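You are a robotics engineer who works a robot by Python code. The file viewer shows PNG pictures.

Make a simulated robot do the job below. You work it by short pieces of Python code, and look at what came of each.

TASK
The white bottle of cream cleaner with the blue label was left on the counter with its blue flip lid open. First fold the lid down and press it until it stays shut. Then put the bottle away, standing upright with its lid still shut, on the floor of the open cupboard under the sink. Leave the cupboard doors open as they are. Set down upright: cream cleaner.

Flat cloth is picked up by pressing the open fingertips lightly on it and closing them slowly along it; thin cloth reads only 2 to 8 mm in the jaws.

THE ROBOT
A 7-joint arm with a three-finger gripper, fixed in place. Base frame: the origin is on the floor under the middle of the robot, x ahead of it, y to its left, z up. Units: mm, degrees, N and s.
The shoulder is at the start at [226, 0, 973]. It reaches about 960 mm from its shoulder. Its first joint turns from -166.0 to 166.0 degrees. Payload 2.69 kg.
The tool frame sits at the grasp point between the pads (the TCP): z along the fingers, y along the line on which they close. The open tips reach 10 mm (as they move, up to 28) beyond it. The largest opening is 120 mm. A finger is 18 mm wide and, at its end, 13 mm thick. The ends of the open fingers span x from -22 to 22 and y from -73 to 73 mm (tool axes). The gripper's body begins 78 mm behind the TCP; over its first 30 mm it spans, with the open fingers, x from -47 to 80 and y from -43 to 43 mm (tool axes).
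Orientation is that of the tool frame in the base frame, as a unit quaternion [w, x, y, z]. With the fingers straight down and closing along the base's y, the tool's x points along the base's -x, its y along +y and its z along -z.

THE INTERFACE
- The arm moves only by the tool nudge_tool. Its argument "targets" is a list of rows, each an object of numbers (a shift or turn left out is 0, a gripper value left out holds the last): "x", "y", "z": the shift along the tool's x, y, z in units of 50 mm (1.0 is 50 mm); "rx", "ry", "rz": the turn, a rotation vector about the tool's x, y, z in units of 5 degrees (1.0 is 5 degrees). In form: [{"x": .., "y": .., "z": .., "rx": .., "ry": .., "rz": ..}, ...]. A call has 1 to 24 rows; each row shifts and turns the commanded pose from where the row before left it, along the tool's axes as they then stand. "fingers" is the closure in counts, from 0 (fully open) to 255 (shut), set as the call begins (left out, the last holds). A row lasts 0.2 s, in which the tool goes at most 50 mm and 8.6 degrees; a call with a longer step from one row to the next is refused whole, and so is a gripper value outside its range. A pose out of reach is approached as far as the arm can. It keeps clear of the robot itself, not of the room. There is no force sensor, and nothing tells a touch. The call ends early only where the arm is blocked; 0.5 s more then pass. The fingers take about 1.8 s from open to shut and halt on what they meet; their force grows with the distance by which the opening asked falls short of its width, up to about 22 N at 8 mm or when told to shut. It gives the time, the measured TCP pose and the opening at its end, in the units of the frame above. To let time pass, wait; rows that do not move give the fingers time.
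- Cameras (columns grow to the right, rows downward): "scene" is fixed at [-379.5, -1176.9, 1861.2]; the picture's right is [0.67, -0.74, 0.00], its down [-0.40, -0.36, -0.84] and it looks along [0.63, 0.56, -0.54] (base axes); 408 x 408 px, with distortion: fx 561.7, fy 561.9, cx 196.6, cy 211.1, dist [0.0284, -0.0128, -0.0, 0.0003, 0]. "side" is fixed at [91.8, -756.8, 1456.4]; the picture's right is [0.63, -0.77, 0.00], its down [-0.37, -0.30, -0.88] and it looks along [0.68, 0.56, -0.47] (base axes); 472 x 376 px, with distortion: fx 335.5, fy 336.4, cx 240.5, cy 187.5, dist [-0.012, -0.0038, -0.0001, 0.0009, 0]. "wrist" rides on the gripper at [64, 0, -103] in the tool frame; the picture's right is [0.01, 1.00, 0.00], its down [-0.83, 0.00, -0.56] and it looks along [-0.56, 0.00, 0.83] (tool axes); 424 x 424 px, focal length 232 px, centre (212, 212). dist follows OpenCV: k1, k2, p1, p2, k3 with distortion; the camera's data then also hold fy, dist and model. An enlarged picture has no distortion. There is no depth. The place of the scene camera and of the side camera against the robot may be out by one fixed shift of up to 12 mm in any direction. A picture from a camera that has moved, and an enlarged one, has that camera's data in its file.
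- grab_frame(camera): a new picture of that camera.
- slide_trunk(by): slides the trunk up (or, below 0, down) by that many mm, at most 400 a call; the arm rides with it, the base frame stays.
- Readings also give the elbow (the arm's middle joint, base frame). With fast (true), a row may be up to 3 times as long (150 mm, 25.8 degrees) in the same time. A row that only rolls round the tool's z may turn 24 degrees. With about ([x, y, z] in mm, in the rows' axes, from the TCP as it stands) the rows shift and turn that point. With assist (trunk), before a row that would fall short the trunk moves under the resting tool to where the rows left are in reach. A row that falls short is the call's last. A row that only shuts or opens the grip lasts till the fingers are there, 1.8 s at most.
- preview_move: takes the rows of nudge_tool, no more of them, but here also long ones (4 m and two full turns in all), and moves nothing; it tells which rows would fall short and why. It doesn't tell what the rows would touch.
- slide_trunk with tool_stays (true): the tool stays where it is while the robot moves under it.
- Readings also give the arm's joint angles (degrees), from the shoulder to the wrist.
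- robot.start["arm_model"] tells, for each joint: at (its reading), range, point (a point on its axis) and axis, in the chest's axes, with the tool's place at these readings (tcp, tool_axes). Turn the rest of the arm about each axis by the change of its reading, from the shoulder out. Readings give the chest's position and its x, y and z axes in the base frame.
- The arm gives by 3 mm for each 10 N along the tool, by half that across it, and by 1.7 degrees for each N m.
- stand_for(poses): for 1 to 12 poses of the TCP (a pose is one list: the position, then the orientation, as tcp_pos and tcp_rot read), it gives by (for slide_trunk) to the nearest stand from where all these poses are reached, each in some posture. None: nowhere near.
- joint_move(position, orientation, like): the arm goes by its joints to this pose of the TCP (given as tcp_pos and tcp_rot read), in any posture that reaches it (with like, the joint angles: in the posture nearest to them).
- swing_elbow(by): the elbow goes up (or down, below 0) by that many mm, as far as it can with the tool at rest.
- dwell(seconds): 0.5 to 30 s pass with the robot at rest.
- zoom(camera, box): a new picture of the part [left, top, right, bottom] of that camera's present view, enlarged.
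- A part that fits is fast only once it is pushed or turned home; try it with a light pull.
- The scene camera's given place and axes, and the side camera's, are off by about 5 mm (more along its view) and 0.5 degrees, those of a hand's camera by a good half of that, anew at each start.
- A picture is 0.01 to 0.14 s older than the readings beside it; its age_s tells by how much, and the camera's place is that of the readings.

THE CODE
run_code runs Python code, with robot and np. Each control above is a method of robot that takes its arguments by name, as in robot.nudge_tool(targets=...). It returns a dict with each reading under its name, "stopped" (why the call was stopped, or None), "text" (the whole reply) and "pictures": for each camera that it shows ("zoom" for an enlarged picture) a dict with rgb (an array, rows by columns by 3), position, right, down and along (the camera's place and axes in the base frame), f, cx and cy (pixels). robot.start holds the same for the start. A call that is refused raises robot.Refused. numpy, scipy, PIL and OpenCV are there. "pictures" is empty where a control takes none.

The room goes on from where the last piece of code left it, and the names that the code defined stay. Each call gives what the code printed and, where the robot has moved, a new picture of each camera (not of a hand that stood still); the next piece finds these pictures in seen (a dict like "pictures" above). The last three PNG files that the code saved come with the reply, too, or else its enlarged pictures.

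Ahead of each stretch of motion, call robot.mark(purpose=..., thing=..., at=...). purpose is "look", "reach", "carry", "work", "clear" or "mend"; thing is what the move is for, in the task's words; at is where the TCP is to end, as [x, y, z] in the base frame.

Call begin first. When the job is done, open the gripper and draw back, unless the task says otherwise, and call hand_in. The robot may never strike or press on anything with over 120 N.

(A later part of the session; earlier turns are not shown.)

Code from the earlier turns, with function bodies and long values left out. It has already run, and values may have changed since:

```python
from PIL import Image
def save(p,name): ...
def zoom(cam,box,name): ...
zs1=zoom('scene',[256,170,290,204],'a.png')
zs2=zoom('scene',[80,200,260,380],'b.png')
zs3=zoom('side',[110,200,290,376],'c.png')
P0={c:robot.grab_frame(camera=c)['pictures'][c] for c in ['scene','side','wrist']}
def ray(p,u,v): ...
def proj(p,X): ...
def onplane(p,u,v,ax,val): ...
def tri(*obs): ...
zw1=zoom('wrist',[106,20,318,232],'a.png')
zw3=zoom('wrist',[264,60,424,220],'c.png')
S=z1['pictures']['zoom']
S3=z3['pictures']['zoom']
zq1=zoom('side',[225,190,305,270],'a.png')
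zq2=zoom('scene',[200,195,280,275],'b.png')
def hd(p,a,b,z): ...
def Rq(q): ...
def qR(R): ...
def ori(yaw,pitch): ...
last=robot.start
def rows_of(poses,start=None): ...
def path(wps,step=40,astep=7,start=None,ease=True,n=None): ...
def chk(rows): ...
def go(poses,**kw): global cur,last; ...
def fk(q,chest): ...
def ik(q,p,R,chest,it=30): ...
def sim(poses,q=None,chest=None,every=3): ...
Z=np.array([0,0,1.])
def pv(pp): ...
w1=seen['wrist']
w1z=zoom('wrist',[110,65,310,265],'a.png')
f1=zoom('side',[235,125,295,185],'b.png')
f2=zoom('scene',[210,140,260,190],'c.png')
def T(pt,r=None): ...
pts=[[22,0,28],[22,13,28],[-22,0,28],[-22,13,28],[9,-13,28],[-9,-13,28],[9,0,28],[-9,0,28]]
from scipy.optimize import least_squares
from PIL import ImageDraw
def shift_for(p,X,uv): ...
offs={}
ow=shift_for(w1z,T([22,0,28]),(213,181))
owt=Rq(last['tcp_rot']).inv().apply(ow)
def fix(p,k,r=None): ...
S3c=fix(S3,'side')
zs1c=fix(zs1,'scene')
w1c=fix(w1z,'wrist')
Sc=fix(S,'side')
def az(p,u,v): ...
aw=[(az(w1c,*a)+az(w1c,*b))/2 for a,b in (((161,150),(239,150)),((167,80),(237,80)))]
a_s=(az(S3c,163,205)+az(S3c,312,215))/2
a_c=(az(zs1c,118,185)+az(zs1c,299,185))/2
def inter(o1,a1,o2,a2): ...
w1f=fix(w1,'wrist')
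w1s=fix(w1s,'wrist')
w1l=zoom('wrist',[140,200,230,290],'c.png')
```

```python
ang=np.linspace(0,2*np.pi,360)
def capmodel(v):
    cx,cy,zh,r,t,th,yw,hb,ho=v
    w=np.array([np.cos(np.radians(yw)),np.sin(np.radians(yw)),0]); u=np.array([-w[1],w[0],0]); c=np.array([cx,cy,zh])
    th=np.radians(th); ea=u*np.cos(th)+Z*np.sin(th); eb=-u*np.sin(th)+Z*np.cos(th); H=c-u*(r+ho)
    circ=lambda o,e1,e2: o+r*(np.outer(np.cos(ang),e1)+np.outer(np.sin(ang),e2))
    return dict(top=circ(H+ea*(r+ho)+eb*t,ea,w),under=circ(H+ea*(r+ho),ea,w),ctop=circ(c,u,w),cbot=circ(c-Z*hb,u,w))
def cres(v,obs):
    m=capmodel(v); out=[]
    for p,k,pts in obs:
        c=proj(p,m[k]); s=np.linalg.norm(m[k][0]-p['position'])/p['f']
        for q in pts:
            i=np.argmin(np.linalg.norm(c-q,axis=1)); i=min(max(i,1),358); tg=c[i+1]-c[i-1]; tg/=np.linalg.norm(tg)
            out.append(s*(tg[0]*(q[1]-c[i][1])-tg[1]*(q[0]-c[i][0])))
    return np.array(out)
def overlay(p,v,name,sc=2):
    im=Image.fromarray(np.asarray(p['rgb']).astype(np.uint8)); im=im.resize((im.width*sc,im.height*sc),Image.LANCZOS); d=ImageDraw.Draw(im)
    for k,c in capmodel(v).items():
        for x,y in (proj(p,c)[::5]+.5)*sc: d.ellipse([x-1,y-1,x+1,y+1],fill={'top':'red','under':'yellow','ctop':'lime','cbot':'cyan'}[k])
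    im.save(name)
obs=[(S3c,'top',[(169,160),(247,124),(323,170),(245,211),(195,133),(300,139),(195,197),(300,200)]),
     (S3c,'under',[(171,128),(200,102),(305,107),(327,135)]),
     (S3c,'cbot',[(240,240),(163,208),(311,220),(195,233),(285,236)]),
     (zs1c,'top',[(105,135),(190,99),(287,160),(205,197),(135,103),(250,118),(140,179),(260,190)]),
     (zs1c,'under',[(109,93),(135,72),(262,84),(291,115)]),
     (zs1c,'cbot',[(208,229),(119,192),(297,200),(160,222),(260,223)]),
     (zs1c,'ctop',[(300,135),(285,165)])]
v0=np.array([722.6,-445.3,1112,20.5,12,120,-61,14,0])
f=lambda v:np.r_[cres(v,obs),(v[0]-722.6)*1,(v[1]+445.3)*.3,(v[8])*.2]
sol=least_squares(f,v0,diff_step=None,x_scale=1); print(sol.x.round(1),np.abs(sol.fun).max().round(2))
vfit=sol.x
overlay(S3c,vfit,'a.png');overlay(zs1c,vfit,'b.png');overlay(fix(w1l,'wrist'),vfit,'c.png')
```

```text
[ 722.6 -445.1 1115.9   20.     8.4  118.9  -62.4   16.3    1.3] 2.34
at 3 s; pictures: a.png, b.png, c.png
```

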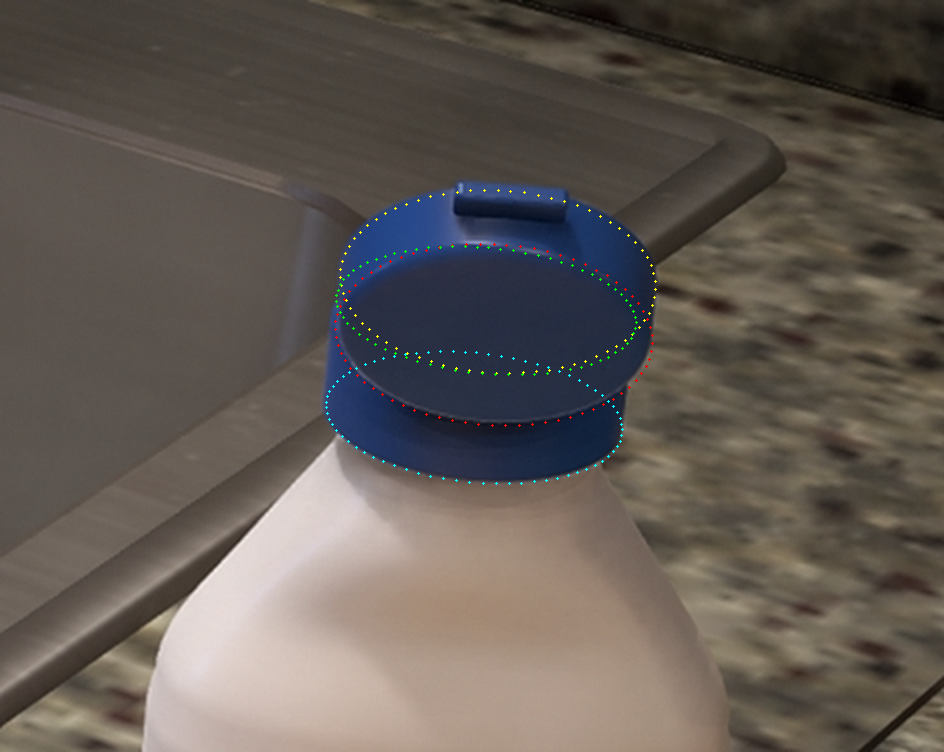

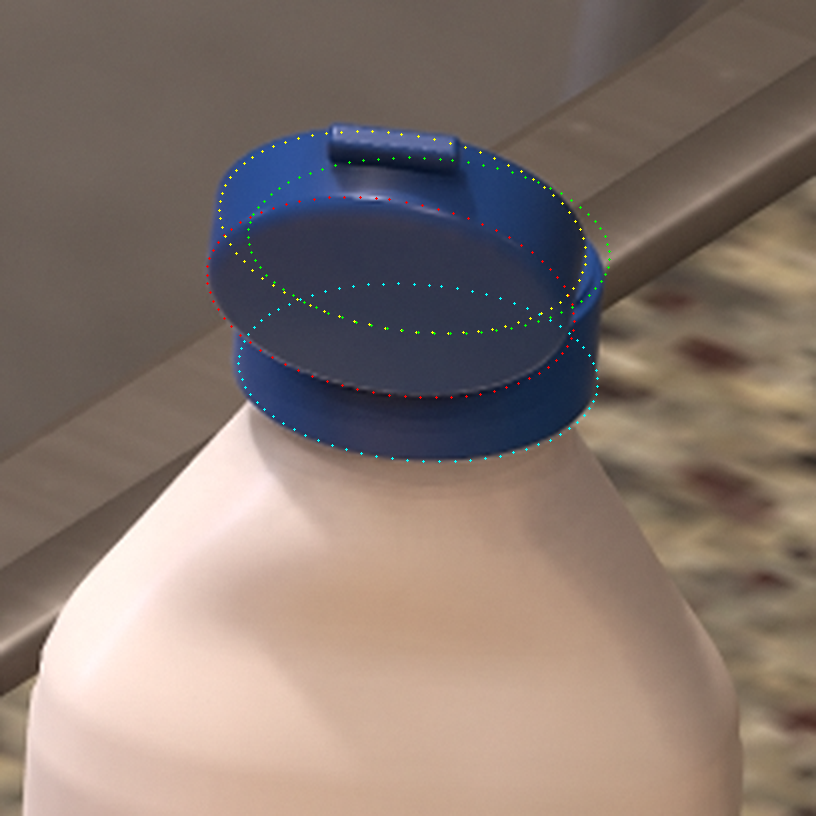

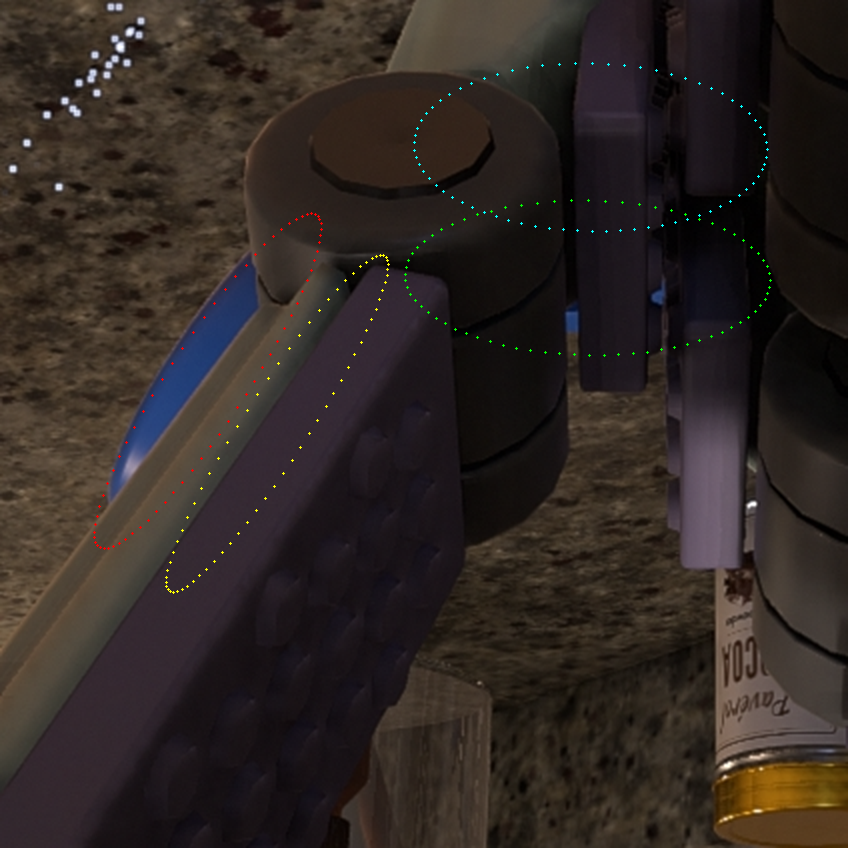

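```python
yaw=-62; Wd=np.array([np.cos(np.radians(yaw)),np.sin(np.radians(yaw)),0]); U=np.array([-Wd[1],Wd[0],0])
B=np.array([722.6,-445.1,0]); RL=ori(yaw,62); FT=np.array([22,13,28.])
def F2(u,w,z,R=None):
    R=R or RL; return (B+u*U+w*Wd+z*Z-R.apply(FT),R)
def loc(X): X=np.array(X)-B; return np.array([X@U,X@Wd,X[2]]).round(1)
print(loc(T(FT)))
pp=path([F2(-62,-62,1135,ori(-57,62)),F2(-73,-3,1141)],step=30)
for p,R in pp: print(loc(p+R.apply(FT)))
arc=[F2(-48,-3,1141),F2(-30,-3,1145),F2(-13,-3,1146),F2(3,-3,1139),F2(14,-3,1124),F2(14,-3,1116)]
t=pv(pp+arc); print(t)
if t.startswith('every'):
    r=go(pp)
    print(loc(T(FT)))
```

```text
[  -1.5 -122.2 1122. ]
[  -8.3 -117.  1123.8]
[ -27.1 -104.5 1127.2]
[ -47.2  -84.9 1131.4]
[ -61.9  -62.1 1135. ]
[ -70.7  -36.  1138.1]
[ -73.   -13.9 1140.2]
[ -73.   -3. 1141.]
every row is in reach
time: 5.0
tcp_pos: [646.3, -489.3, 1177.2]
tcp_rot: [0.206, 0.5, 0.832, -0.124]
grip_width: 0.0
joint angles: [75.1, 117.3, -59.5, 51.9, -105.7, 109.1, -142.4]
elbow: [333.6, -292.2, 1152.3]
joints allow a turn about the tool's z of: [310.0, -20.0]
trunk travel left (down, up): [-550.0, 63.0]
chest position: [125.8, -0.4, 971.9]
chest axes: [[1.0, 0.0, 0.0], [0.0, 1.0, 0.0001], [0.0, -0.0001, 1.0]]
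err [-1.9 -0.9  1.1] [0.02 0.18 0.  ] stopped None
[ -75.1   -3.2 1142.2]
at 5 s; pictures: scene, wrist, side
```

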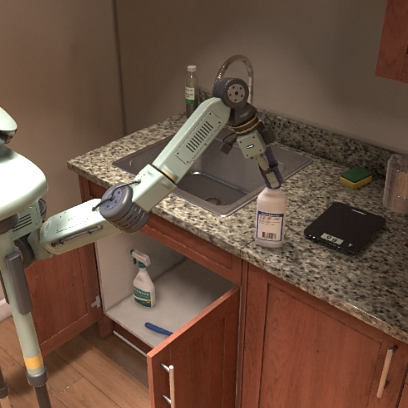

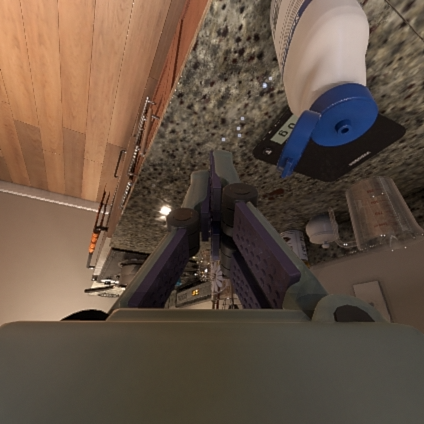

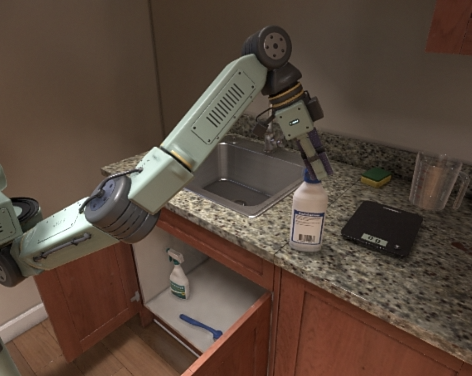

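```python
w2=zoom('wrist',[255,65,385,195],'a.png'); w2c=fix(w2,'wrist')
overlay(w2c,vfit,'a.png')
f3=zoom('side',[290,150,345,205],'b.png')
print(proj(fix(f3,'side'),T([[22,0,28],[-22,0,28]])))
w2f=zoom('wrist',[180,130,260,210],'c.png')
print(proj(fix(w2f,'wrist'),T([[22,0,28],[22,13,28],[9,0,28],[9,-13,28]])))
```

```text
a.png {'position': array([ 598. , -396.6, 1237.6]), 'right': array([ 0.8812,  0.4728, -0.0039]), 'down': array([ 0.2272, -0.416 ,  0.8806]), 'along': array([ 0.4148, -0.7768, -0.474 ]), 'f': 754.9, 'cx': -140.2, 'cy': 479.4, 'age_s': 0.054}
b.png {'position': array([  91.8, -756.8, 1456.4]), 'right': array([ 0.6333, -0.7739,  0.    ]), 'down': array([-0.3665, -0.2999, -0.8808]), 'along': array([ 0.6816,  0.5578, -0.4736]), 'f': 2301.8, 'cx': -292.6, 'cy': 256.5, 'age_s': 0.097}
[[202.35145075 207.42180308]
 [347.86714126 155.66138626]]
c.png {'position': array([ 598. , -396.6, 1237.6]), 'right': array([ 0.8812,  0.4728, -0.0039]), 'down': array([ 0.2272, -0.416 ,  0.8806]), 'along': array([ 0.4148, -0.7768, -0.474 ]), 'f': 1226.7, 'cx': 169.6, 'cy': 434.6, 'age_s': 0.054}
[[168.79749398 113.31414729]
 [289.20816858 113.99124729]
 [168.24620542 224.78127054]
 [ 54.04228124 224.15904192]]
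at 5 s; pictures: a.png, b.png, c.png
```

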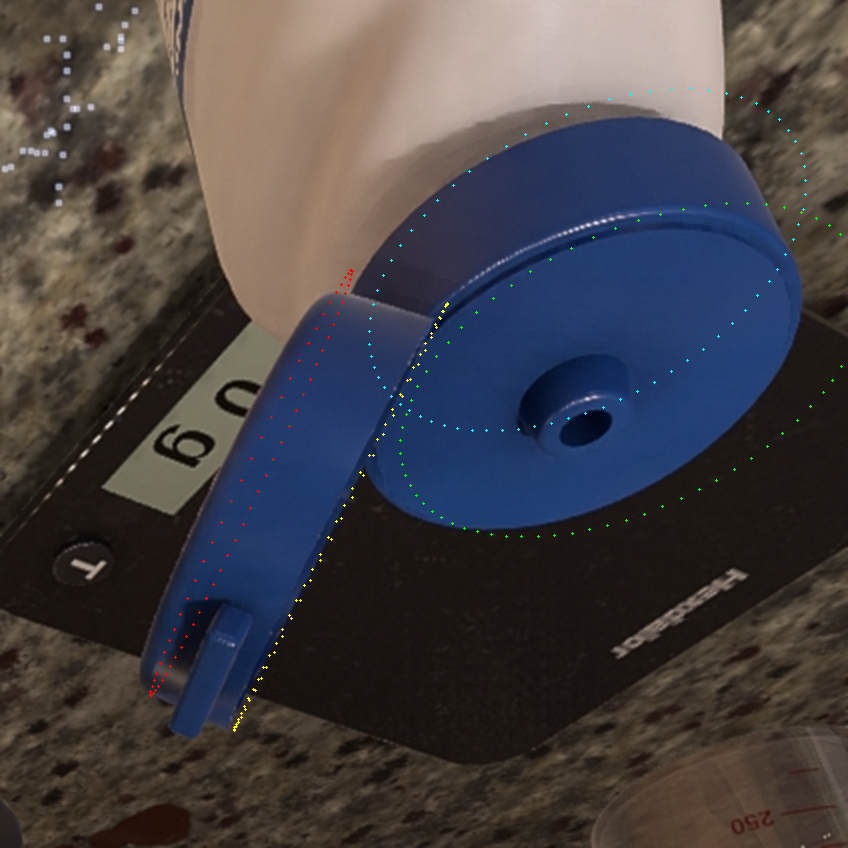

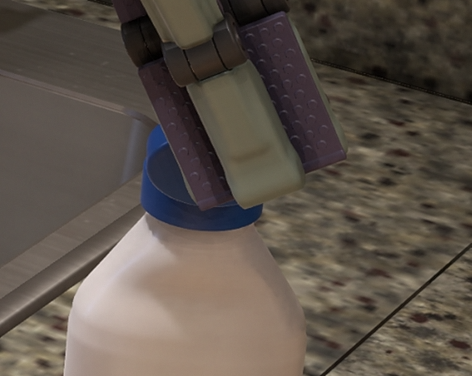

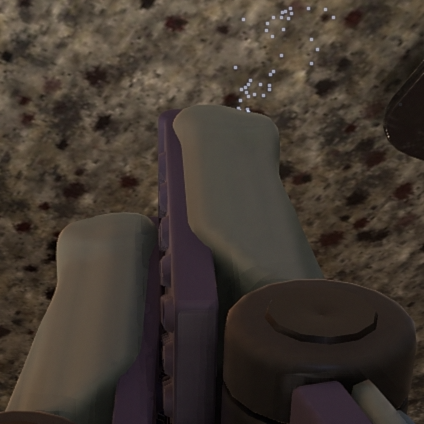

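```python
h=lambda L:[(a/2-.25,b/2-.25) for a,b in L]
obs2=obs[:-1]+[(w2c,'ctop',h([(440,305),(600,216),(700,208),(790,250),(801,300),(700,450),(600,505),(490,529),(400,505),(370,460)])),
 (w2c,'cbot',h([(355,290),(450,190),(550,132),(630,116),(720,138)])),
 (w2c,'top',h([(260,400),(190,540),(143,660)])),(w2c,'under',h([(350,490),(290,615),(240,715)]))]
sol=least_squares(lambda v:np.r_[cres(v,obs2),v[8]*.1],vfit); print(sol.x.round(1),np.abs(sol.fun).max().round(2))
vfit=sol.x; print(loc([vfit[0],vfit[1],vfit[2]]))
overlay(w2c,vfit,'a.png');overlay(S3c,vfit,'b.png')
```

```text
[ 718.9 -447.3 1115.8   19.2    8.6  113.6  -62.7   14.     2.5] 1.56
[-4.3000e+00  2.0000e-01  1.1158e+03]
at 5 s; pictures: a.png, b.png
```

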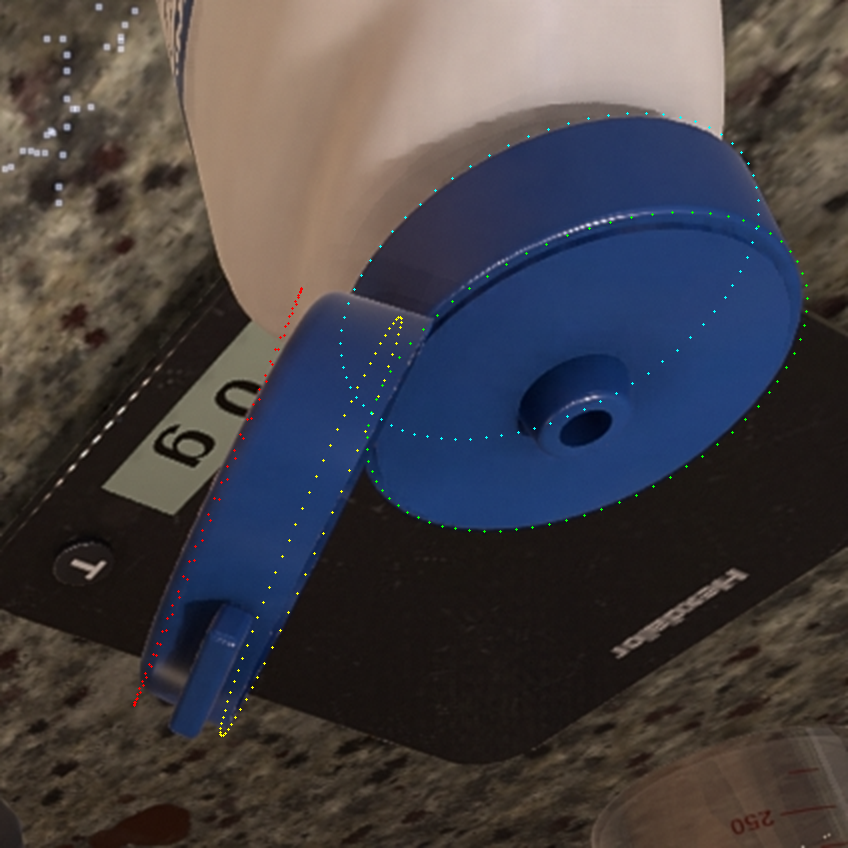

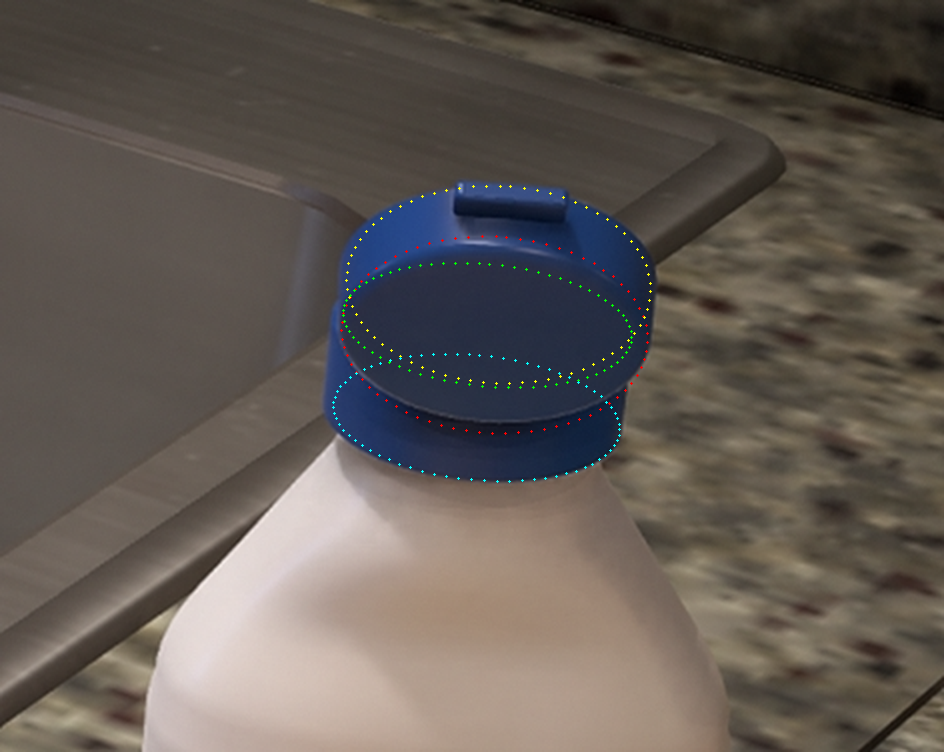

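```python
B=np.array([719.5,-447,0])
def FC(u,w,z): return F2(u+2,w,z-1)
arc=[FC(-60,-3,1142),FC(-50,-3,1142),FC(-43,-3,1143),FC(-36,-3,1144.5),FC(-29,-3,1146),FC(-22,-3,1147),FC(-15,-3,1147),FC(-8,-3,1145.5),FC(-2,-3,1143),FC(4,-3,1139.5),FC(9,-3,1135.5),FC(12.5,-3,1131.5),FC(14,-3,1129)]
print(chk(rows_of(arc)),pv(arc))
robot.mark(purpose='work',thing='blue flip lid of the cream cleaner',at=[float(v) for v in arc[-1][0].round()])
r=go(arc); print(loc(T(FT)))
w3=zoom('wrist',[150,70,280,200],'a.png')
f4=zoom('side',[290,145,345,200],'b.png')
```

```text
(13, np.float64(11.4), np.float64(0.0)) every row is in reach
time: 7.8
tcp_pos: [724.1, -446.9, 1161.8]
tcp_rot: [0.206, 0.5, 0.832, -0.126]
grip_width: 0.0
joint angles: [62.4, 117.2, -63.4, 44.4, -110.1, 107.8, -139.3]
elbow: [399.3, -259.9, 1150.2]
joints allow a turn about the tool's z of: [310.0, -30.0]
trunk travel left (down, up): [-550.0, 63.0]
chest position: [125.6, -0.0, 973.5]
chest axes: [[1.0, 0.0, -0.0001], [0.0, 1.0, 0.0], [0.0001, 0.0, 1.0]]
err [ 0.4  1.6 -1.3] [ 0.21  0.06 -0.04] stopped None
[  17.    -4.2 1126.7]
a.png {'position': array([ 675.9, -355.3, 1224.6]), 'right': array([ 0.8821,  0.471 , -0.0062]), 'down': array([ 0.2284, -0.4162,  0.8801]), 'along': array([ 0.412 , -0.7778, -0.4747]), 'f': 754.9, 'cx': 202.2, 'cy': 463.1, 'age_s': 0.038}
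b.png {'position': array([  91.8, -756.8, 1456.4]), 'right': array([ 0.6333, -0.7739,  0.    ]), 'down': array([-0.3665, -0.2999, -0.8808]), 'along': array([ 0.6816,  0.5578, -0.4736]), 'f': 2301.8, 'cx': -292.6, 'cy': 290.7, 'age_s': 0.081}
at 8 s; pictures: scene, wrist, side, a.png, b.png
```

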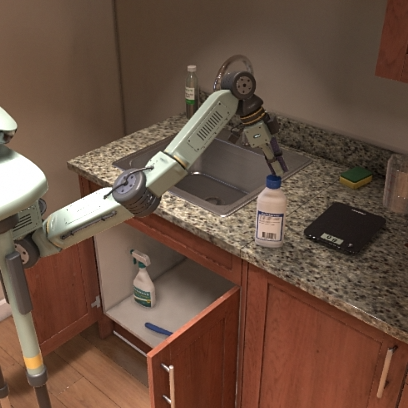

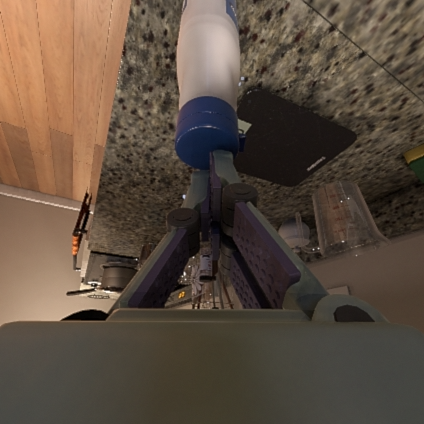

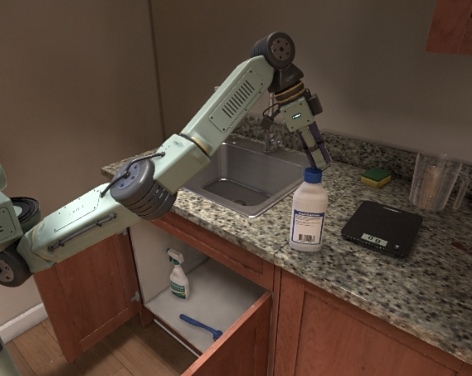

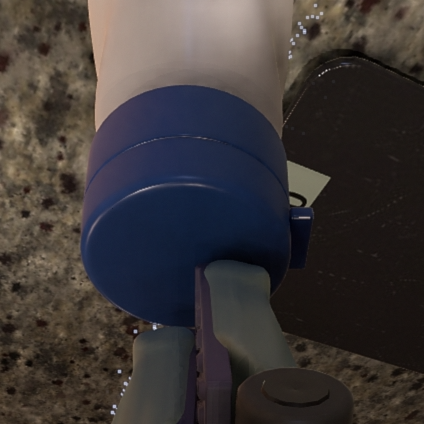

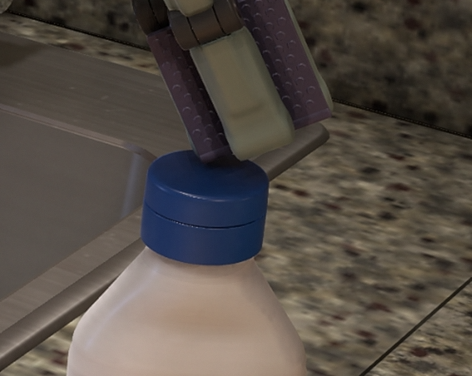

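```python
pr=[F2(15,-3,1126),F2(14.5,-3,1124),F2(14,-3,1122),F2(14,-3,1120.5),F2(14,-3,1119)]
robot.mark(purpose='work',thing='blue flip lid of the cream cleaner',at=[float(v) for v in pr[-1][0].round()])
r=go(pr); print(loc(T(FT)))
w4=zoom('wrist',[150,70,280,200],'a.png')
f5=zoom('side',[290,145,345,200],'b.png')
```

```text
time: 9.1
tcp_pos: [719.7, -447.1, 1161.8]
tcp_rot: [0.21, 0.501, 0.831, -0.125]
grip_width: 0.0
joint angles: [63.8, 116.7, -62.9, 46.8, -109.8, 107.7, -138.2]
elbow: [393.9, -268.0, 1150.5]
joints allow a turn about the tool's z of: [310.0, -30.0]
trunk travel left (down, up): [-550.0, 63.0]
chest position: [125.6, 0.3, 973.2]
chest axes: [[1.0, 0.0, 0.0011], [0.0, 1.0, -0.0006], [-0.0011, 0.0006, 1.0]]
err [-2.2  2.3  7.7] [-0.07 -0.27  0.19] stopped None
[  13.2   -5.9 1126.8]
a.png {'position': array([ 672.1, -353.6, 1220.4]), 'right': array([8.817e-01, 4.718e-01, 2.000e-04]), 'down': array([ 0.2219, -0.4149,  0.8824]), 'along': array([ 0.4164, -0.778 , -0.4706]), 'f': 754.9, 'cx': 202.2, 'cy': 463.1, 'age_s': 0.038}
b.png {'position': array([  91.8, -756.8, 1456.4]), 'right': array([ 0.6333, -0.7739,  0.    ]), 'down': array([-0.3665, -0.2999, -0.8808]), 'along': array([ 0.6816,  0.5578, -0.4736]), 'f': 2301.8, 'cx': -292.6, 'cy': 290.7, 'age_s': 0.115}
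at 9 s; pictures: scene, wrist, side, a.png, b.png
```

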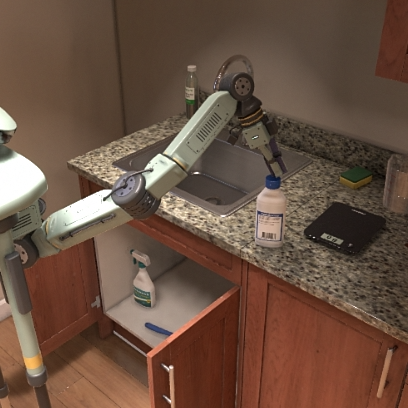

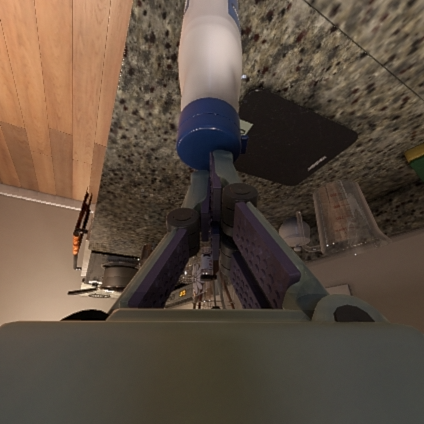

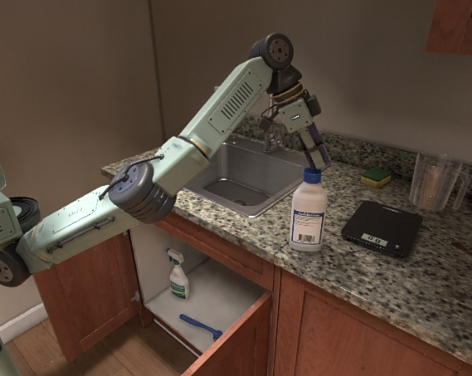

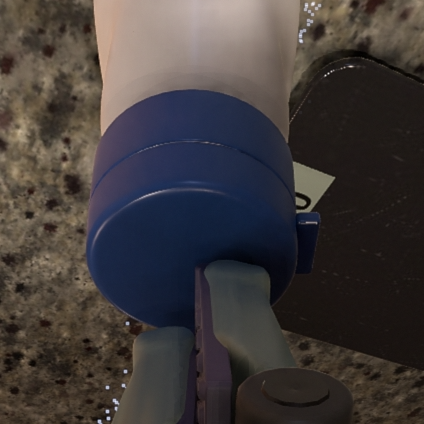

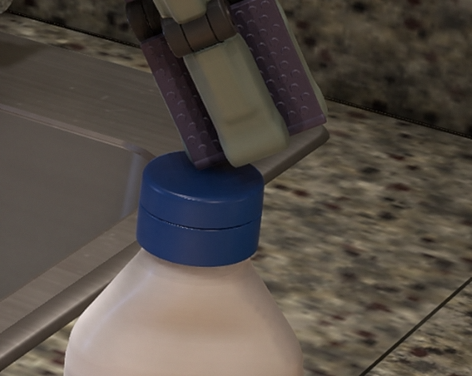

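```python
a=zoom('wrist',[175,92,255,172],'a.png')
def boost(p,name,g=0.55,sc=2):
    im=(255*(np.asarray(p['rgb'])/255.)**g).astype(np.uint8); Image.fromarray(im).resize((im.shape[1]*sc,im.shape[0]*sc),Image.LANCZOS).save(name)
boost(a,'a.png')
b=zoom('side',[298,160,328,190],'b.png'); boost(b,'b.png')
boost(w3,'c.png')
```

```text
a.png {'position': array([ 672.1, -353.6, 1220.4]), 'right': array([8.817e-01, 4.718e-01, 2.000e-04]), 'down': array([ 0.2219, -0.4149,  0.8824]), 'along': array([ 0.4164, -0.778 , -0.4706]), 'f': 1226.7, 'cx': 196.1, 'cy': 636.0, 'age_s': 0.038}
b.png {'position': array([  91.8, -756.8, 1456.4]), 'right': array([ 0.6333, -0.7739,  0.    ]), 'down': array([-0.3665, -0.2999, -0.8808]), 'along': array([ 0.6816,  0.5578, -0.4736]), 'f': 4220.0, 'cx': -676.1, 'cy': 344.9, 'age_s': 0.115}
at 9 s; pictures: a.png, b.png, c.png
```

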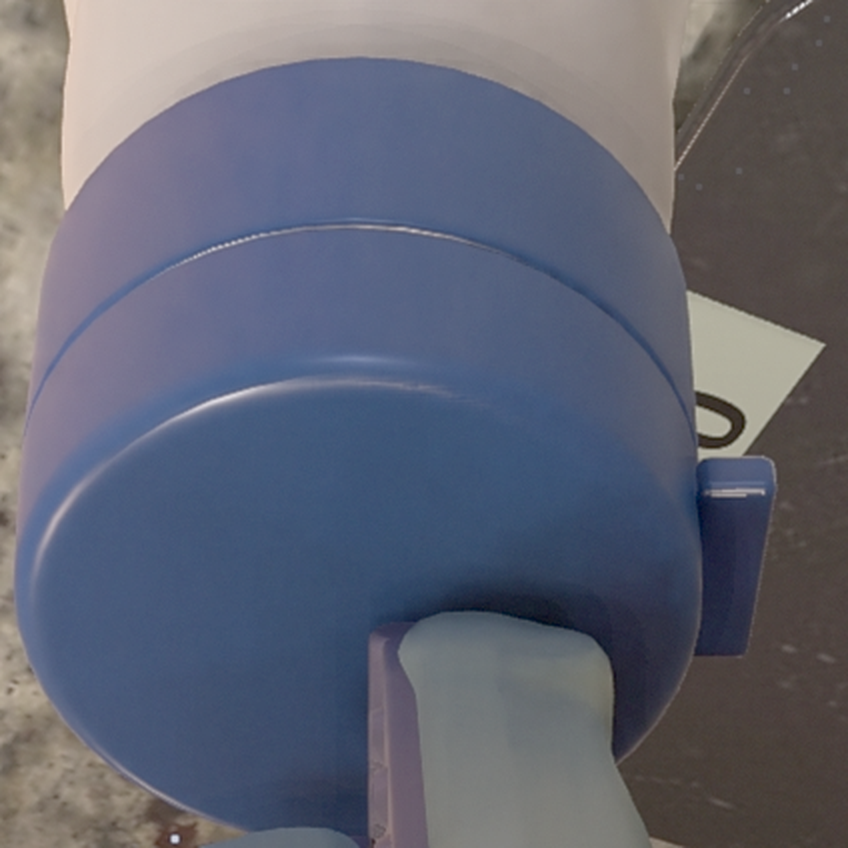

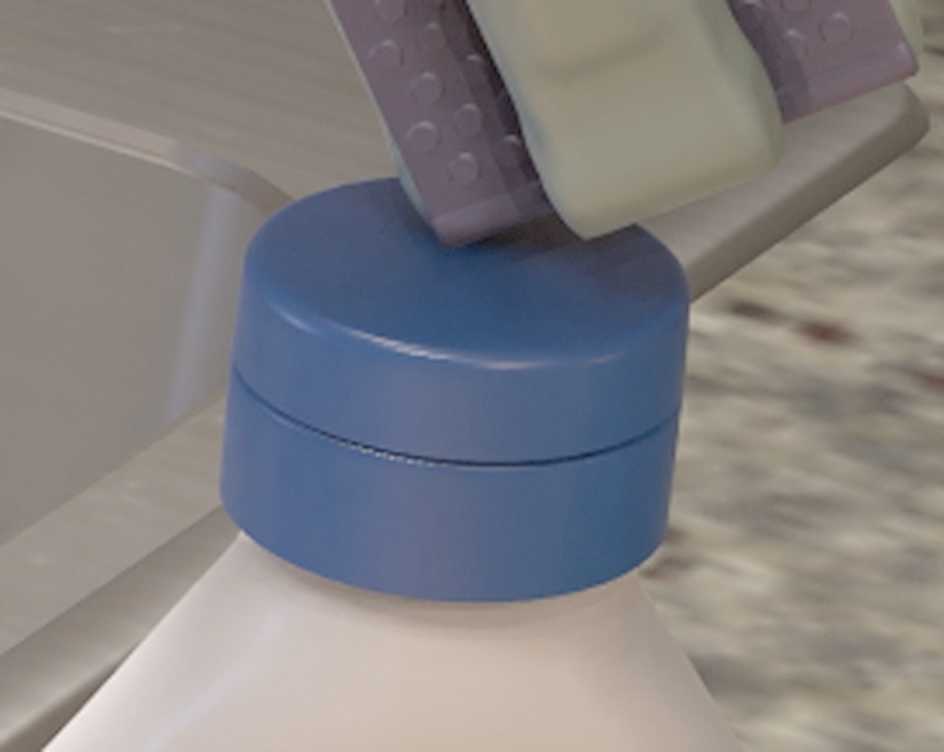

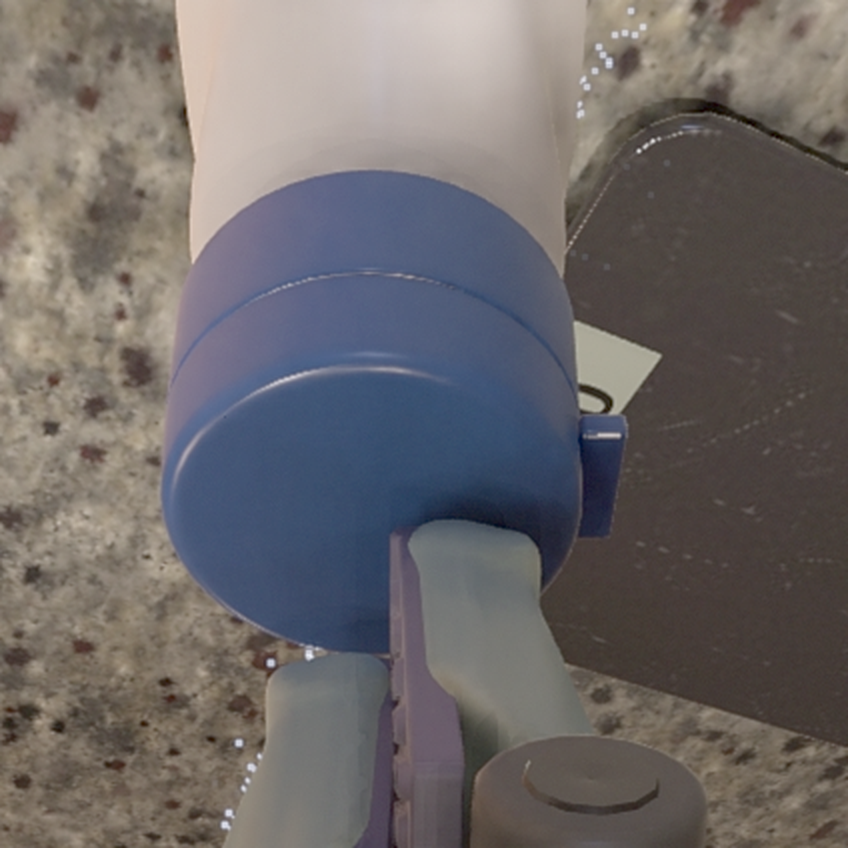

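```python
zs2c=fix(zs2,'scene'); zs3c=fix(zs3,'side'); R0={'tcp_rot':robot.start['tcp_rot']}
zw1c=fix(zw1,'wrist',R0); w0=fix(P0['wrist'],'wrist',R0)
print('brush end',tri((zw1c,277,194),(zs3c,197,247),(zs2c,152,283)))
print('floor corner +y',tri((zw1c,377,162),(zs3c,118,222),(zs2c,55,255)))
print('hinge up +y',tri((fix(zw3,'wrist',R0),243,148),(zs3c,73,62)))
for z in (735,745,755): print(z,onplane(zs2c,358,197,2,z).round(),onplane(zs2c,152,350,2,z).round(),onplane(zs2c,162,357,2,z).round(),onplane(zs3c,385,195,2,z).round(),onplane(zs3c,200,372,2,z).round())
BOX={'counter':([647,-1500,868],[1300,450,912]),'rail':([685,-400,735],[1300,400,870]),'basin':([750,-260,680],[1150,280,900]),
 'doorR':([295,-400,120],[690,-368,755]),'doorL':([295,365,120],[690,400,755]),'cabR':([668,-1500,0],[1300,-355,870]),'cabL':([685,360,0],[1300,450,870]),'floor':([700,-400,0],[1300,400,158])}
def dbox(P,b): return np.linalg.norm(np.maximum(np.maximum(np.array(b[0])-P,P-np.array(b[1])),0),axis=1)
def clear(pts,R):
    s=np.linspace(0,1,8)[:,None]
    parts={'upper':(pts[1]+s*(pts[3]-pts[1]),60),'elbow':(pts[3:4],80),'fore':(pts[3]+s*(pts[5]-pts[3]),52),'hand':(pts[5]+s*(pts[7]-R.apply([0,0,90])-pts[5]),60)}
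    return min((round(float(dbox(P,b).min()-r)),k,n) for k,(P,r) in parts.items() for n,b in BOX.items())
def family(p,R,chest,n=60,seed=0):
    rng=np.random.default_rng(seed); out=[]
    for _ in range(n):
        q0=np.array([rng.uniform(-20,80),rng.uniform(40,120),rng.uniform(-140,20),rng.uniform(40,130),rng.uniform(-160,160),rng.uniform(-100,100),rng.uniform(-170,170)])
        q,e,pts=ik(q0,np.array(p,float),R,chest,40)
        if e<1: out.append((q,pts))
    return out
for pg,yw in ((35,0),(35,15),(45,15)):
    print('---',pg,yw)
    fam=family([880,50,275],ori(yw,pg),[125.7,0,572],40)
    for q,pts in sorted(fam,key=lambda a:a[0][2])[::2]: print(q.round(),'elb',pts[3].round(),clear(pts,ori(yw,pg)))
```

```text
brush end (array([771.2, 165.4, 161. ]), [0.7, 5.1, 4.9])
floor corner +y (array([708.5, 369.9, 149.5]), [1.6, 4.9, 3.5])
hinge up +y (array([672.6, 367.1, 624.1]), [1.7, 1.7])
735 [ 679. -377.  735.] [ 303. -368.  735.] [ 303. -385.  735.] [ 681. -372.  735.] [ 357. -365.  735.]
745 [ 670. -384.  745.] [ 297. -375.  745.] [ 297. -392.  745.] [ 672. -378.  745.] [ 353. -370.  745.]
755 [ 660. -391.  755.] [ 291. -383.  755.] [ 291. -399.  755.] [ 664. -383.  755.] [ 350. -376.  755.]
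--- 35 0
[ 147.  -21. -147.  106.   -9.  -68.   -4.] elb [366.  69. 246.] (109, 'hand', 'floor')
[  24.  114. -143.  106.   19.  -44.  135.] elb [ 544. -120.  695.] (67, 'elbow', 'rail')
[  43.   93. -117.  106. -159.   54.  -80.] elb [ 512. -220.  575.] (68, 'elbow', 'doorR')
[ 122.  -35. -111.  106.  -15.  -64.  -24.] elb [369. 168. 285.] (109, 'hand', 'floor')
[  50.   71. -100.  106. -163.   62. -107.] elb [ 469. -236.  446.] (52, 'elbow', 'doorR')
[ 51.  57. -90. 106.  13. -65.  59.] elb [ 442. -213.  375.] (75, 'elbow', 'doorR')
[ 51.  56. -89. 106.  12. -66.  57.] elb [ 439. -210.  370.] (78, 'elbow', 'doorR')
[ 50.  43. -79. 106.   8. -68.  44.] elb [ 416. -170.  316.] (109, 'hand', 'floor')
[-150.  -23.  136.  106.   -0.  -69.   20.] elb [382. -62. 252.] (109, 'hand', 'floor')
--- 35 15
[  33.  112. -139.  105.    2.  -32.  132.] elb [ 526. -169.  682.] (88, 'elbow', 'rail')
[  47.   95. -119.  105. -162.   36.  -87.] elb [ 493. -243.  587.] (45, 'elbow', 'doorR')
[  52.   84. -109.  105.   23.  -40.   74.] elb [ 471. -261.  522.] (27, 'elbow', 'doorR')
[  55.   73. -101.  105. -154.   45. -122.] elb [ 449. -261.  459.] (27, 'elbow', 'doorR')
[ 56.  68. -97. 105.  26. -47.  52.] elb [ 439. -256.  430.] (32, 'elbow', 'doorR')
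[123. -59. -89. 105. -10. -71. -67.] elb [424. 240. 387.] (45, 'elbow', 'doorL')
[ 57.  54. -87. 105.  26. -53.  35.] elb [ 414. -224.  360.] (64, 'elbow', 'doorR')
[  54.   40.  -74.  105. -156.   59. -160.] elb [ 395. -172.  303.] (109, 'hand', 'floor')
[ 49.  33. -64. 105.  22. -62.  12.] elb [ 386. -136.  277.] (109, 'hand', 'floor')
[  45.   29.  -57.  105. -160.   64. -172.] elb [ 382. -113.  266.] (109, 'hand', 'floor')
[-135.  -29.  123.  105. -160.   64. -172.] elb [ 382. -114.  266.] (109, 'hand', 'floor')
--- 45 15
[ 151.  -29. -144.  101.    1.  -83.  -25.] elb [409.  77. 270.] (121, 'hand', 'floor')
[  48.   90. -110.  101. -136.   41. -116.] elb [ 491. -246.  562.] (42, 'elbow', 'doorR')
[  50.   85. -105.  101. -136.   45. -121.] elb [ 483. -251.  533.] (37, 'elbow', 'doorR')
[ 52.  75. -97. 101.  42. -52.  48.] elb [ 467. -251.  474.] (37, 'elbow', 'doorR')
[126. -66. -90. 101. -26. -74. -66.] elb [448. 246. 427.] (39, 'elbow', 'doorL')
[ 52.  59. -84. 101.  37. -62.  33.] elb [ 444. -222.  389.] (66, 'elbow', 'doorR')
[ 51.  53. -78. 101.  34. -66.  28.] elb [ 436. -203.  359.] (85, 'elbow', 'doorR')
[ 47.  43. -67. 101.  29. -71.  19.] elb [ 425. -165.  320.] (121, 'hand', 'floor')
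[ 43.  39. -60. 101.  27. -73.  14.] elb [ 420. -141.  302.] (121, 'hand', 'floor')
[  37.   33.  -50.  101. -157.   76. -172.] elb [ 415. -108.  283.] (121, 'hand', 'floor')
[-135.  -41.  116.  101. -152.   72. -164.] elb [ 423. -154.  310.] (121, 'hand', 'floor')
[-26. 119. 147. 101. 137.  36.  54.] elb [528. 129. 723.] (78, 'elbow', 'rail')
at 9 s; pictures: none, as the robot has not moved
```

```python
def G(w,z,p,u=0,yw=None): return (B+u*U+w*Wd+z*Z,ori(yaw if yw is None else yw,p))
up=[F2(14,-3,1124),F2(14,-3,1131),F2(13,-6,1140),F2(12,-14,1147,ori(yaw,60.5))]
nxt=path([G(-42,1155,50),G(-46,1095,42),G(-4,1035,40)],step=25,astep=4,start=up[-1])
print(pv(up+nxt))
robot.mark(purpose='clear',thing='blue flip lid of the cream cleaner',at=[float(v) for v in up[-1][0].round()])
r=go(up); print(loc(T(FT)))
w5=zoom('wrist',[150,50,280,180],'a.png'); boost(w5,'a.png')
f6=zoom('side',[296,158,332,194],'b.png'); boost(f6,'b.png')
```

```text
every row is in reach
time: 10.3
tcp_pos: [714.4, -440.7, 1183.7]
tcp_rot: [0.216, 0.499, 0.829, -0.133]
grip_width: 0.0
joint angles: [63.8, 118.9, -62.8, 46.3, -109.4, 108.5, -138.6]
elbow: [388.1, -265.7, 1158.5]
joints allow a turn about the tool's z of: [310.0, -30.0]
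trunk travel left (down, up): [-550.0, 63.0]
chest position: [126.9, -0.5, 972.8]
chest axes: [[1.0, 0.0, -0.0001], [0.0, 1.0, -0.0001], [0.0001, 0.0001, 1.0]]
err [-0.2 -0.9  1.5] [0.33 0.12 0.  ] stopped None
[  11.3  -13.4 1148.4]
a.png {'position': array([ 665.9, -346.2, 1242.5]), 'right': array([ 0.8818,  0.4715, -0.0062]), 'down': array([ 0.2168, -0.394 ,  0.8932]), 'along': array([ 0.4187, -0.789 , -0.4496]), 'f': 754.9, 'cx': 202.2, 'cy': 528.4, 'age_s': 0.038}
b.png {'position': array([  91.8, -756.8, 1456.4]), 'right': array([ 0.6333, -0.7739,  0.    ]), 'down': array([-0.3665, -0.2999, -0.8808]), 'along': array([ 0.6816,  0.5578, -0.4736]), 'f': 3516.7, 'cx': -534.6, 'cy': 308.3, 'age_s': 0.115}
at 10 s; pictures: scene, wrist, side, a.png, b.png
```

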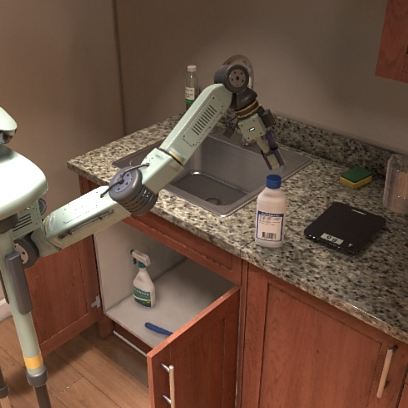

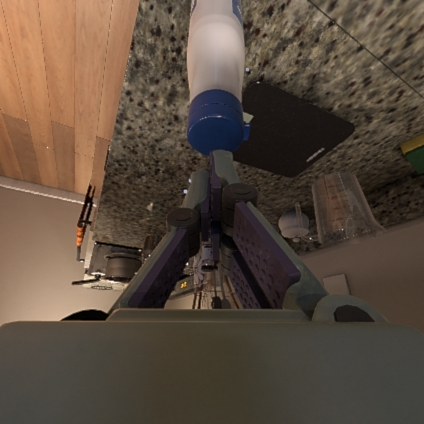

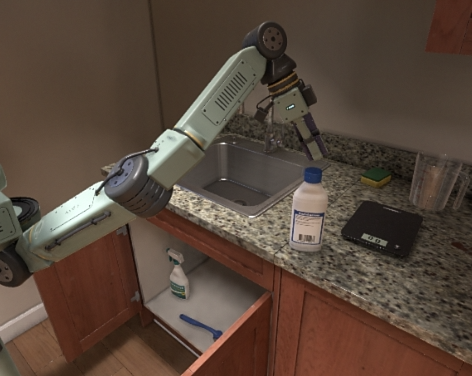

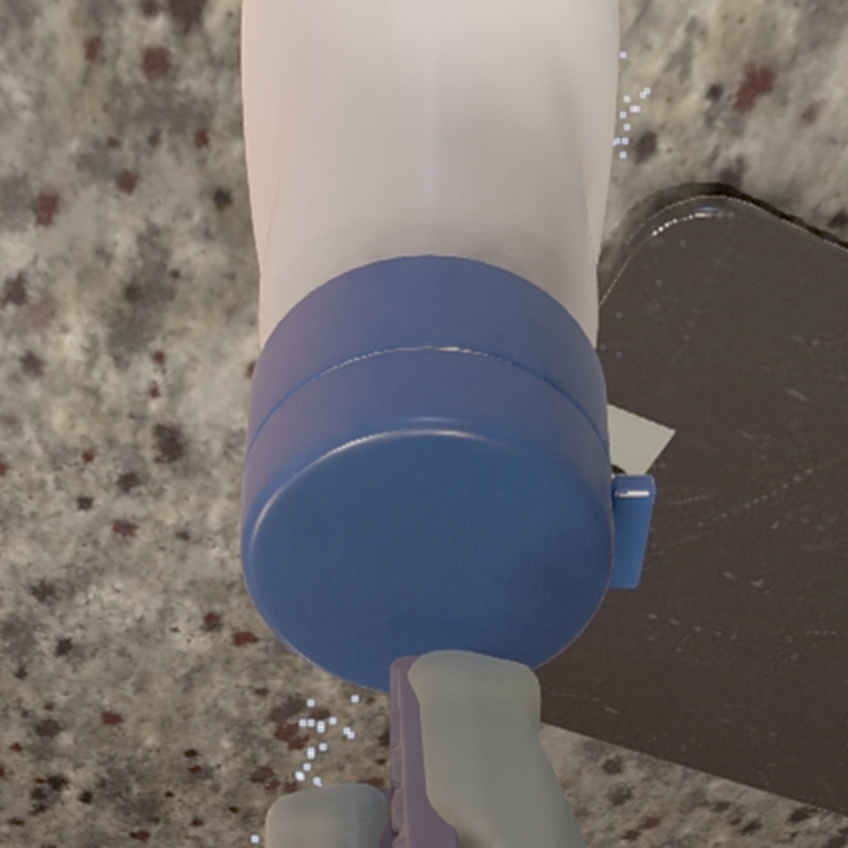

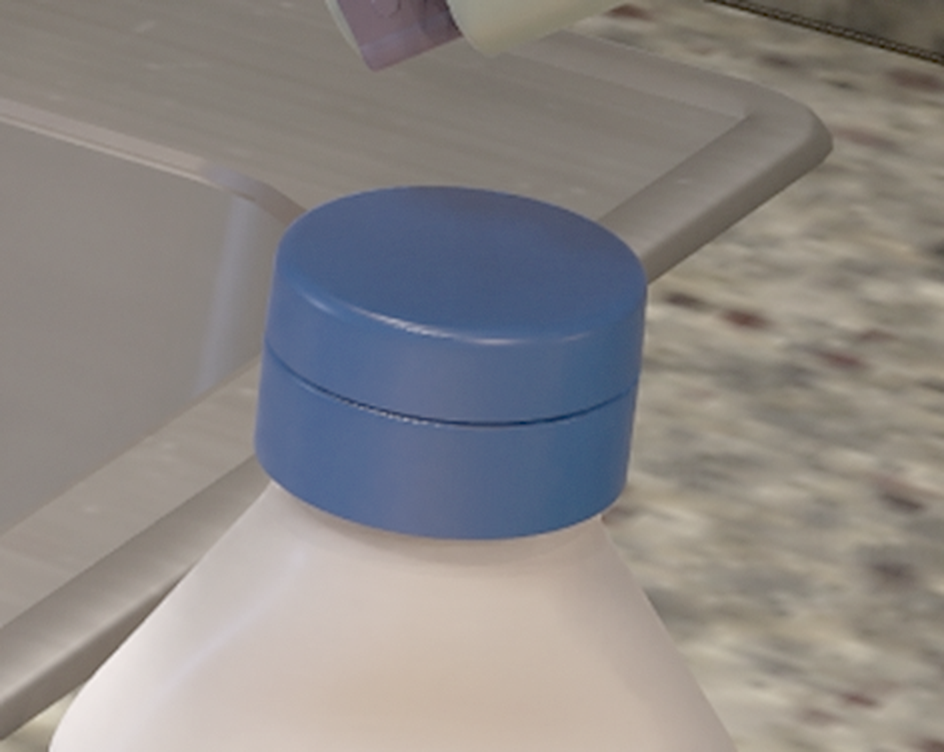

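```python
w5c=fix(w5,'wrist')
print(loc(onplane(w5c,213.5,279,2,1125)), loc(onplane(w5c,215,30,2,1065)))
nxt=path([G(-40,1160,51,1),G(-46,1095,42,1),G(-4,1035,40,1)],step=20,astep=3)
cap=np.array([B+20.5*(np.cos(a)*U+np.sin(a)*Wd)+1125*Z for a in np.linspace(0,6.28,24)])
for p,R in nxt:
    c=R.inv().apply(cap-p); print(loc(p),'palm clearance',dbox(c,([-47,-43,-140],[80,43,-78])).min().round(),'cap z in tool',c[:,2].min().round(), 'x',c[:,0].max().round())
print(chk(rows_of(nxt)),pv(nxt))
```

```text
[ 1.100e+00 -8.000e-01  1.125e+03] [   1.2  -15.6 1065. ]
[-7.0000e-01 -1.3000e+01  1.1817e+03] palm clearance 123.0 cap z in tool 45.0 x 35.0
[-1.0000e-01 -2.1800e+01  1.1789e+03] palm clearance 124.0 cap z in tool 46.0 x 28.0
[ 6.0000e-01 -3.1700e+01  1.1724e+03] palm clearance 123.0 cap z in tool 45.0 x 18.0
[ 9.0000e-01 -3.8400e+01  1.1638e+03] palm clearance 120.0 cap z in tool 42.0 x 10.0
[ 1.0000e+00 -4.1600e+01  1.1529e+03] palm clearance 113.0 cap z in tool 35.0 x 2.0
[ 1.0000e+00 -4.3800e+01  1.1352e+03] palm clearance 101.0 cap z in tool 23.0 x -10.0
[ 1.0000e+00 -4.5400e+01  1.1145e+03] palm clearance 88.0 cap z in tool 10.0 x -25.0
[ 1.0000e+00 -4.6000e+01  1.0956e+03] palm clearance 77.0 cap z in tool -1.0 x -39.0
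[ 1.0000e+00 -4.2900e+01  1.0797e+03] palm clearance 65.0 cap z in tool -13.0 x -49.0
[ 1.0000e+00 -3.4200e+01  1.0644e+03] palm clearance 49.0 cap z in tool -29.0 x -55.0
[ 1.0000e+00 -2.1300e+01  1.0499e+03] palm clearance 32.0 cap z in tool -48.0 x -58.0
[ 1.0000e+00 -9.8000e+00  1.0396e+03] palm clearance 19.0 cap z in tool -63.0 x -58.0
[ 1.000e+00 -4.000e+00  1.035e+03] palm clearance 14.0 cap z in tool -70.0 x -58.0
(13, np.float64(20.7), np.float64(2.7)) every row is in reach
at 10 s; pictures: scene, wrist, side
```

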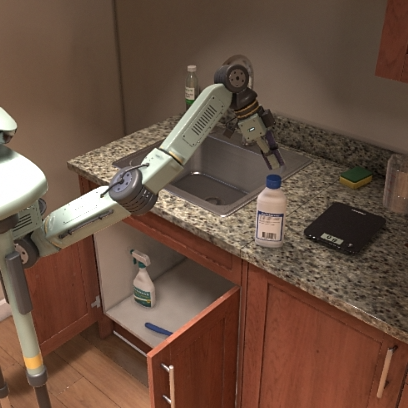

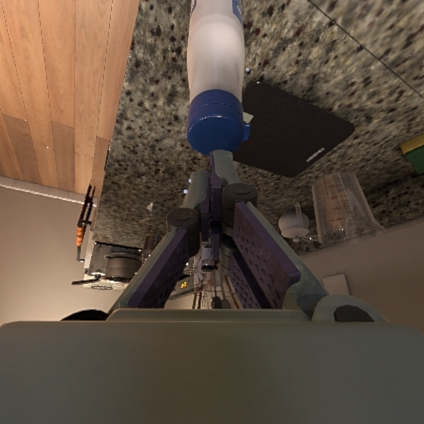

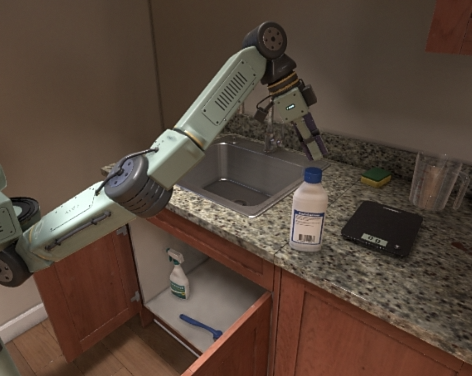

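```python
nxt=path([G(-42,1160,51,1),G(-48,1095,42,1),G(-4,1035,40,1)],step=20,astep=2.2)
robot.mark(purpose='reach',thing='cream cleaner',at=[float(v) for v in nxt[-1][0].round()])
r=go(nxt,fingers=40); print(loc(r['tcp_pos']))
f7=zoom('side',[255,140,365,260],'b.png')
```

```text
time: 13.7
tcp_pos: [720.7, -443.6, 1034.6]
tcp_rot: [0.361, 0.468, 0.777, -0.219]
grip_width: 100.9
joint angles: [82.5, 101.2, -68.6, 94.0, -125.3, 94.4, -112.9]
elbow: [303.7, -339.6, 1056.3]
joints allow a turn about the tool's z of: [310.0, -60.0]
trunk travel left (down, up): [-550.0, 63.0]
chest position: [126.9, -0.6, 972.7]
chest axes: [[1.0, 0.0, -0.0001], [0.0, 1.0, 0.0], [0.0001, 0.0, 1.0]]
err [ 2.2 -0.6 -0.4] [0.23 0.08 0.01] stopped None
[   2.7   -2.4 1034.6]
b.png {'position': array([  91.8, -756.8, 1456.4]), 'right': array([ 0.6333, -0.7739,  0.    ]), 'down': array([-0.3665, -0.2999, -0.8808]), 'along': array([ 0.6816,  0.5578, -0.4736]), 'f': 1052.8, 'cx': 17.6, 'cy': 148.8, 'age_s': 0.116}
at 14 s; pictures: scene, wrist, side, b.png
```

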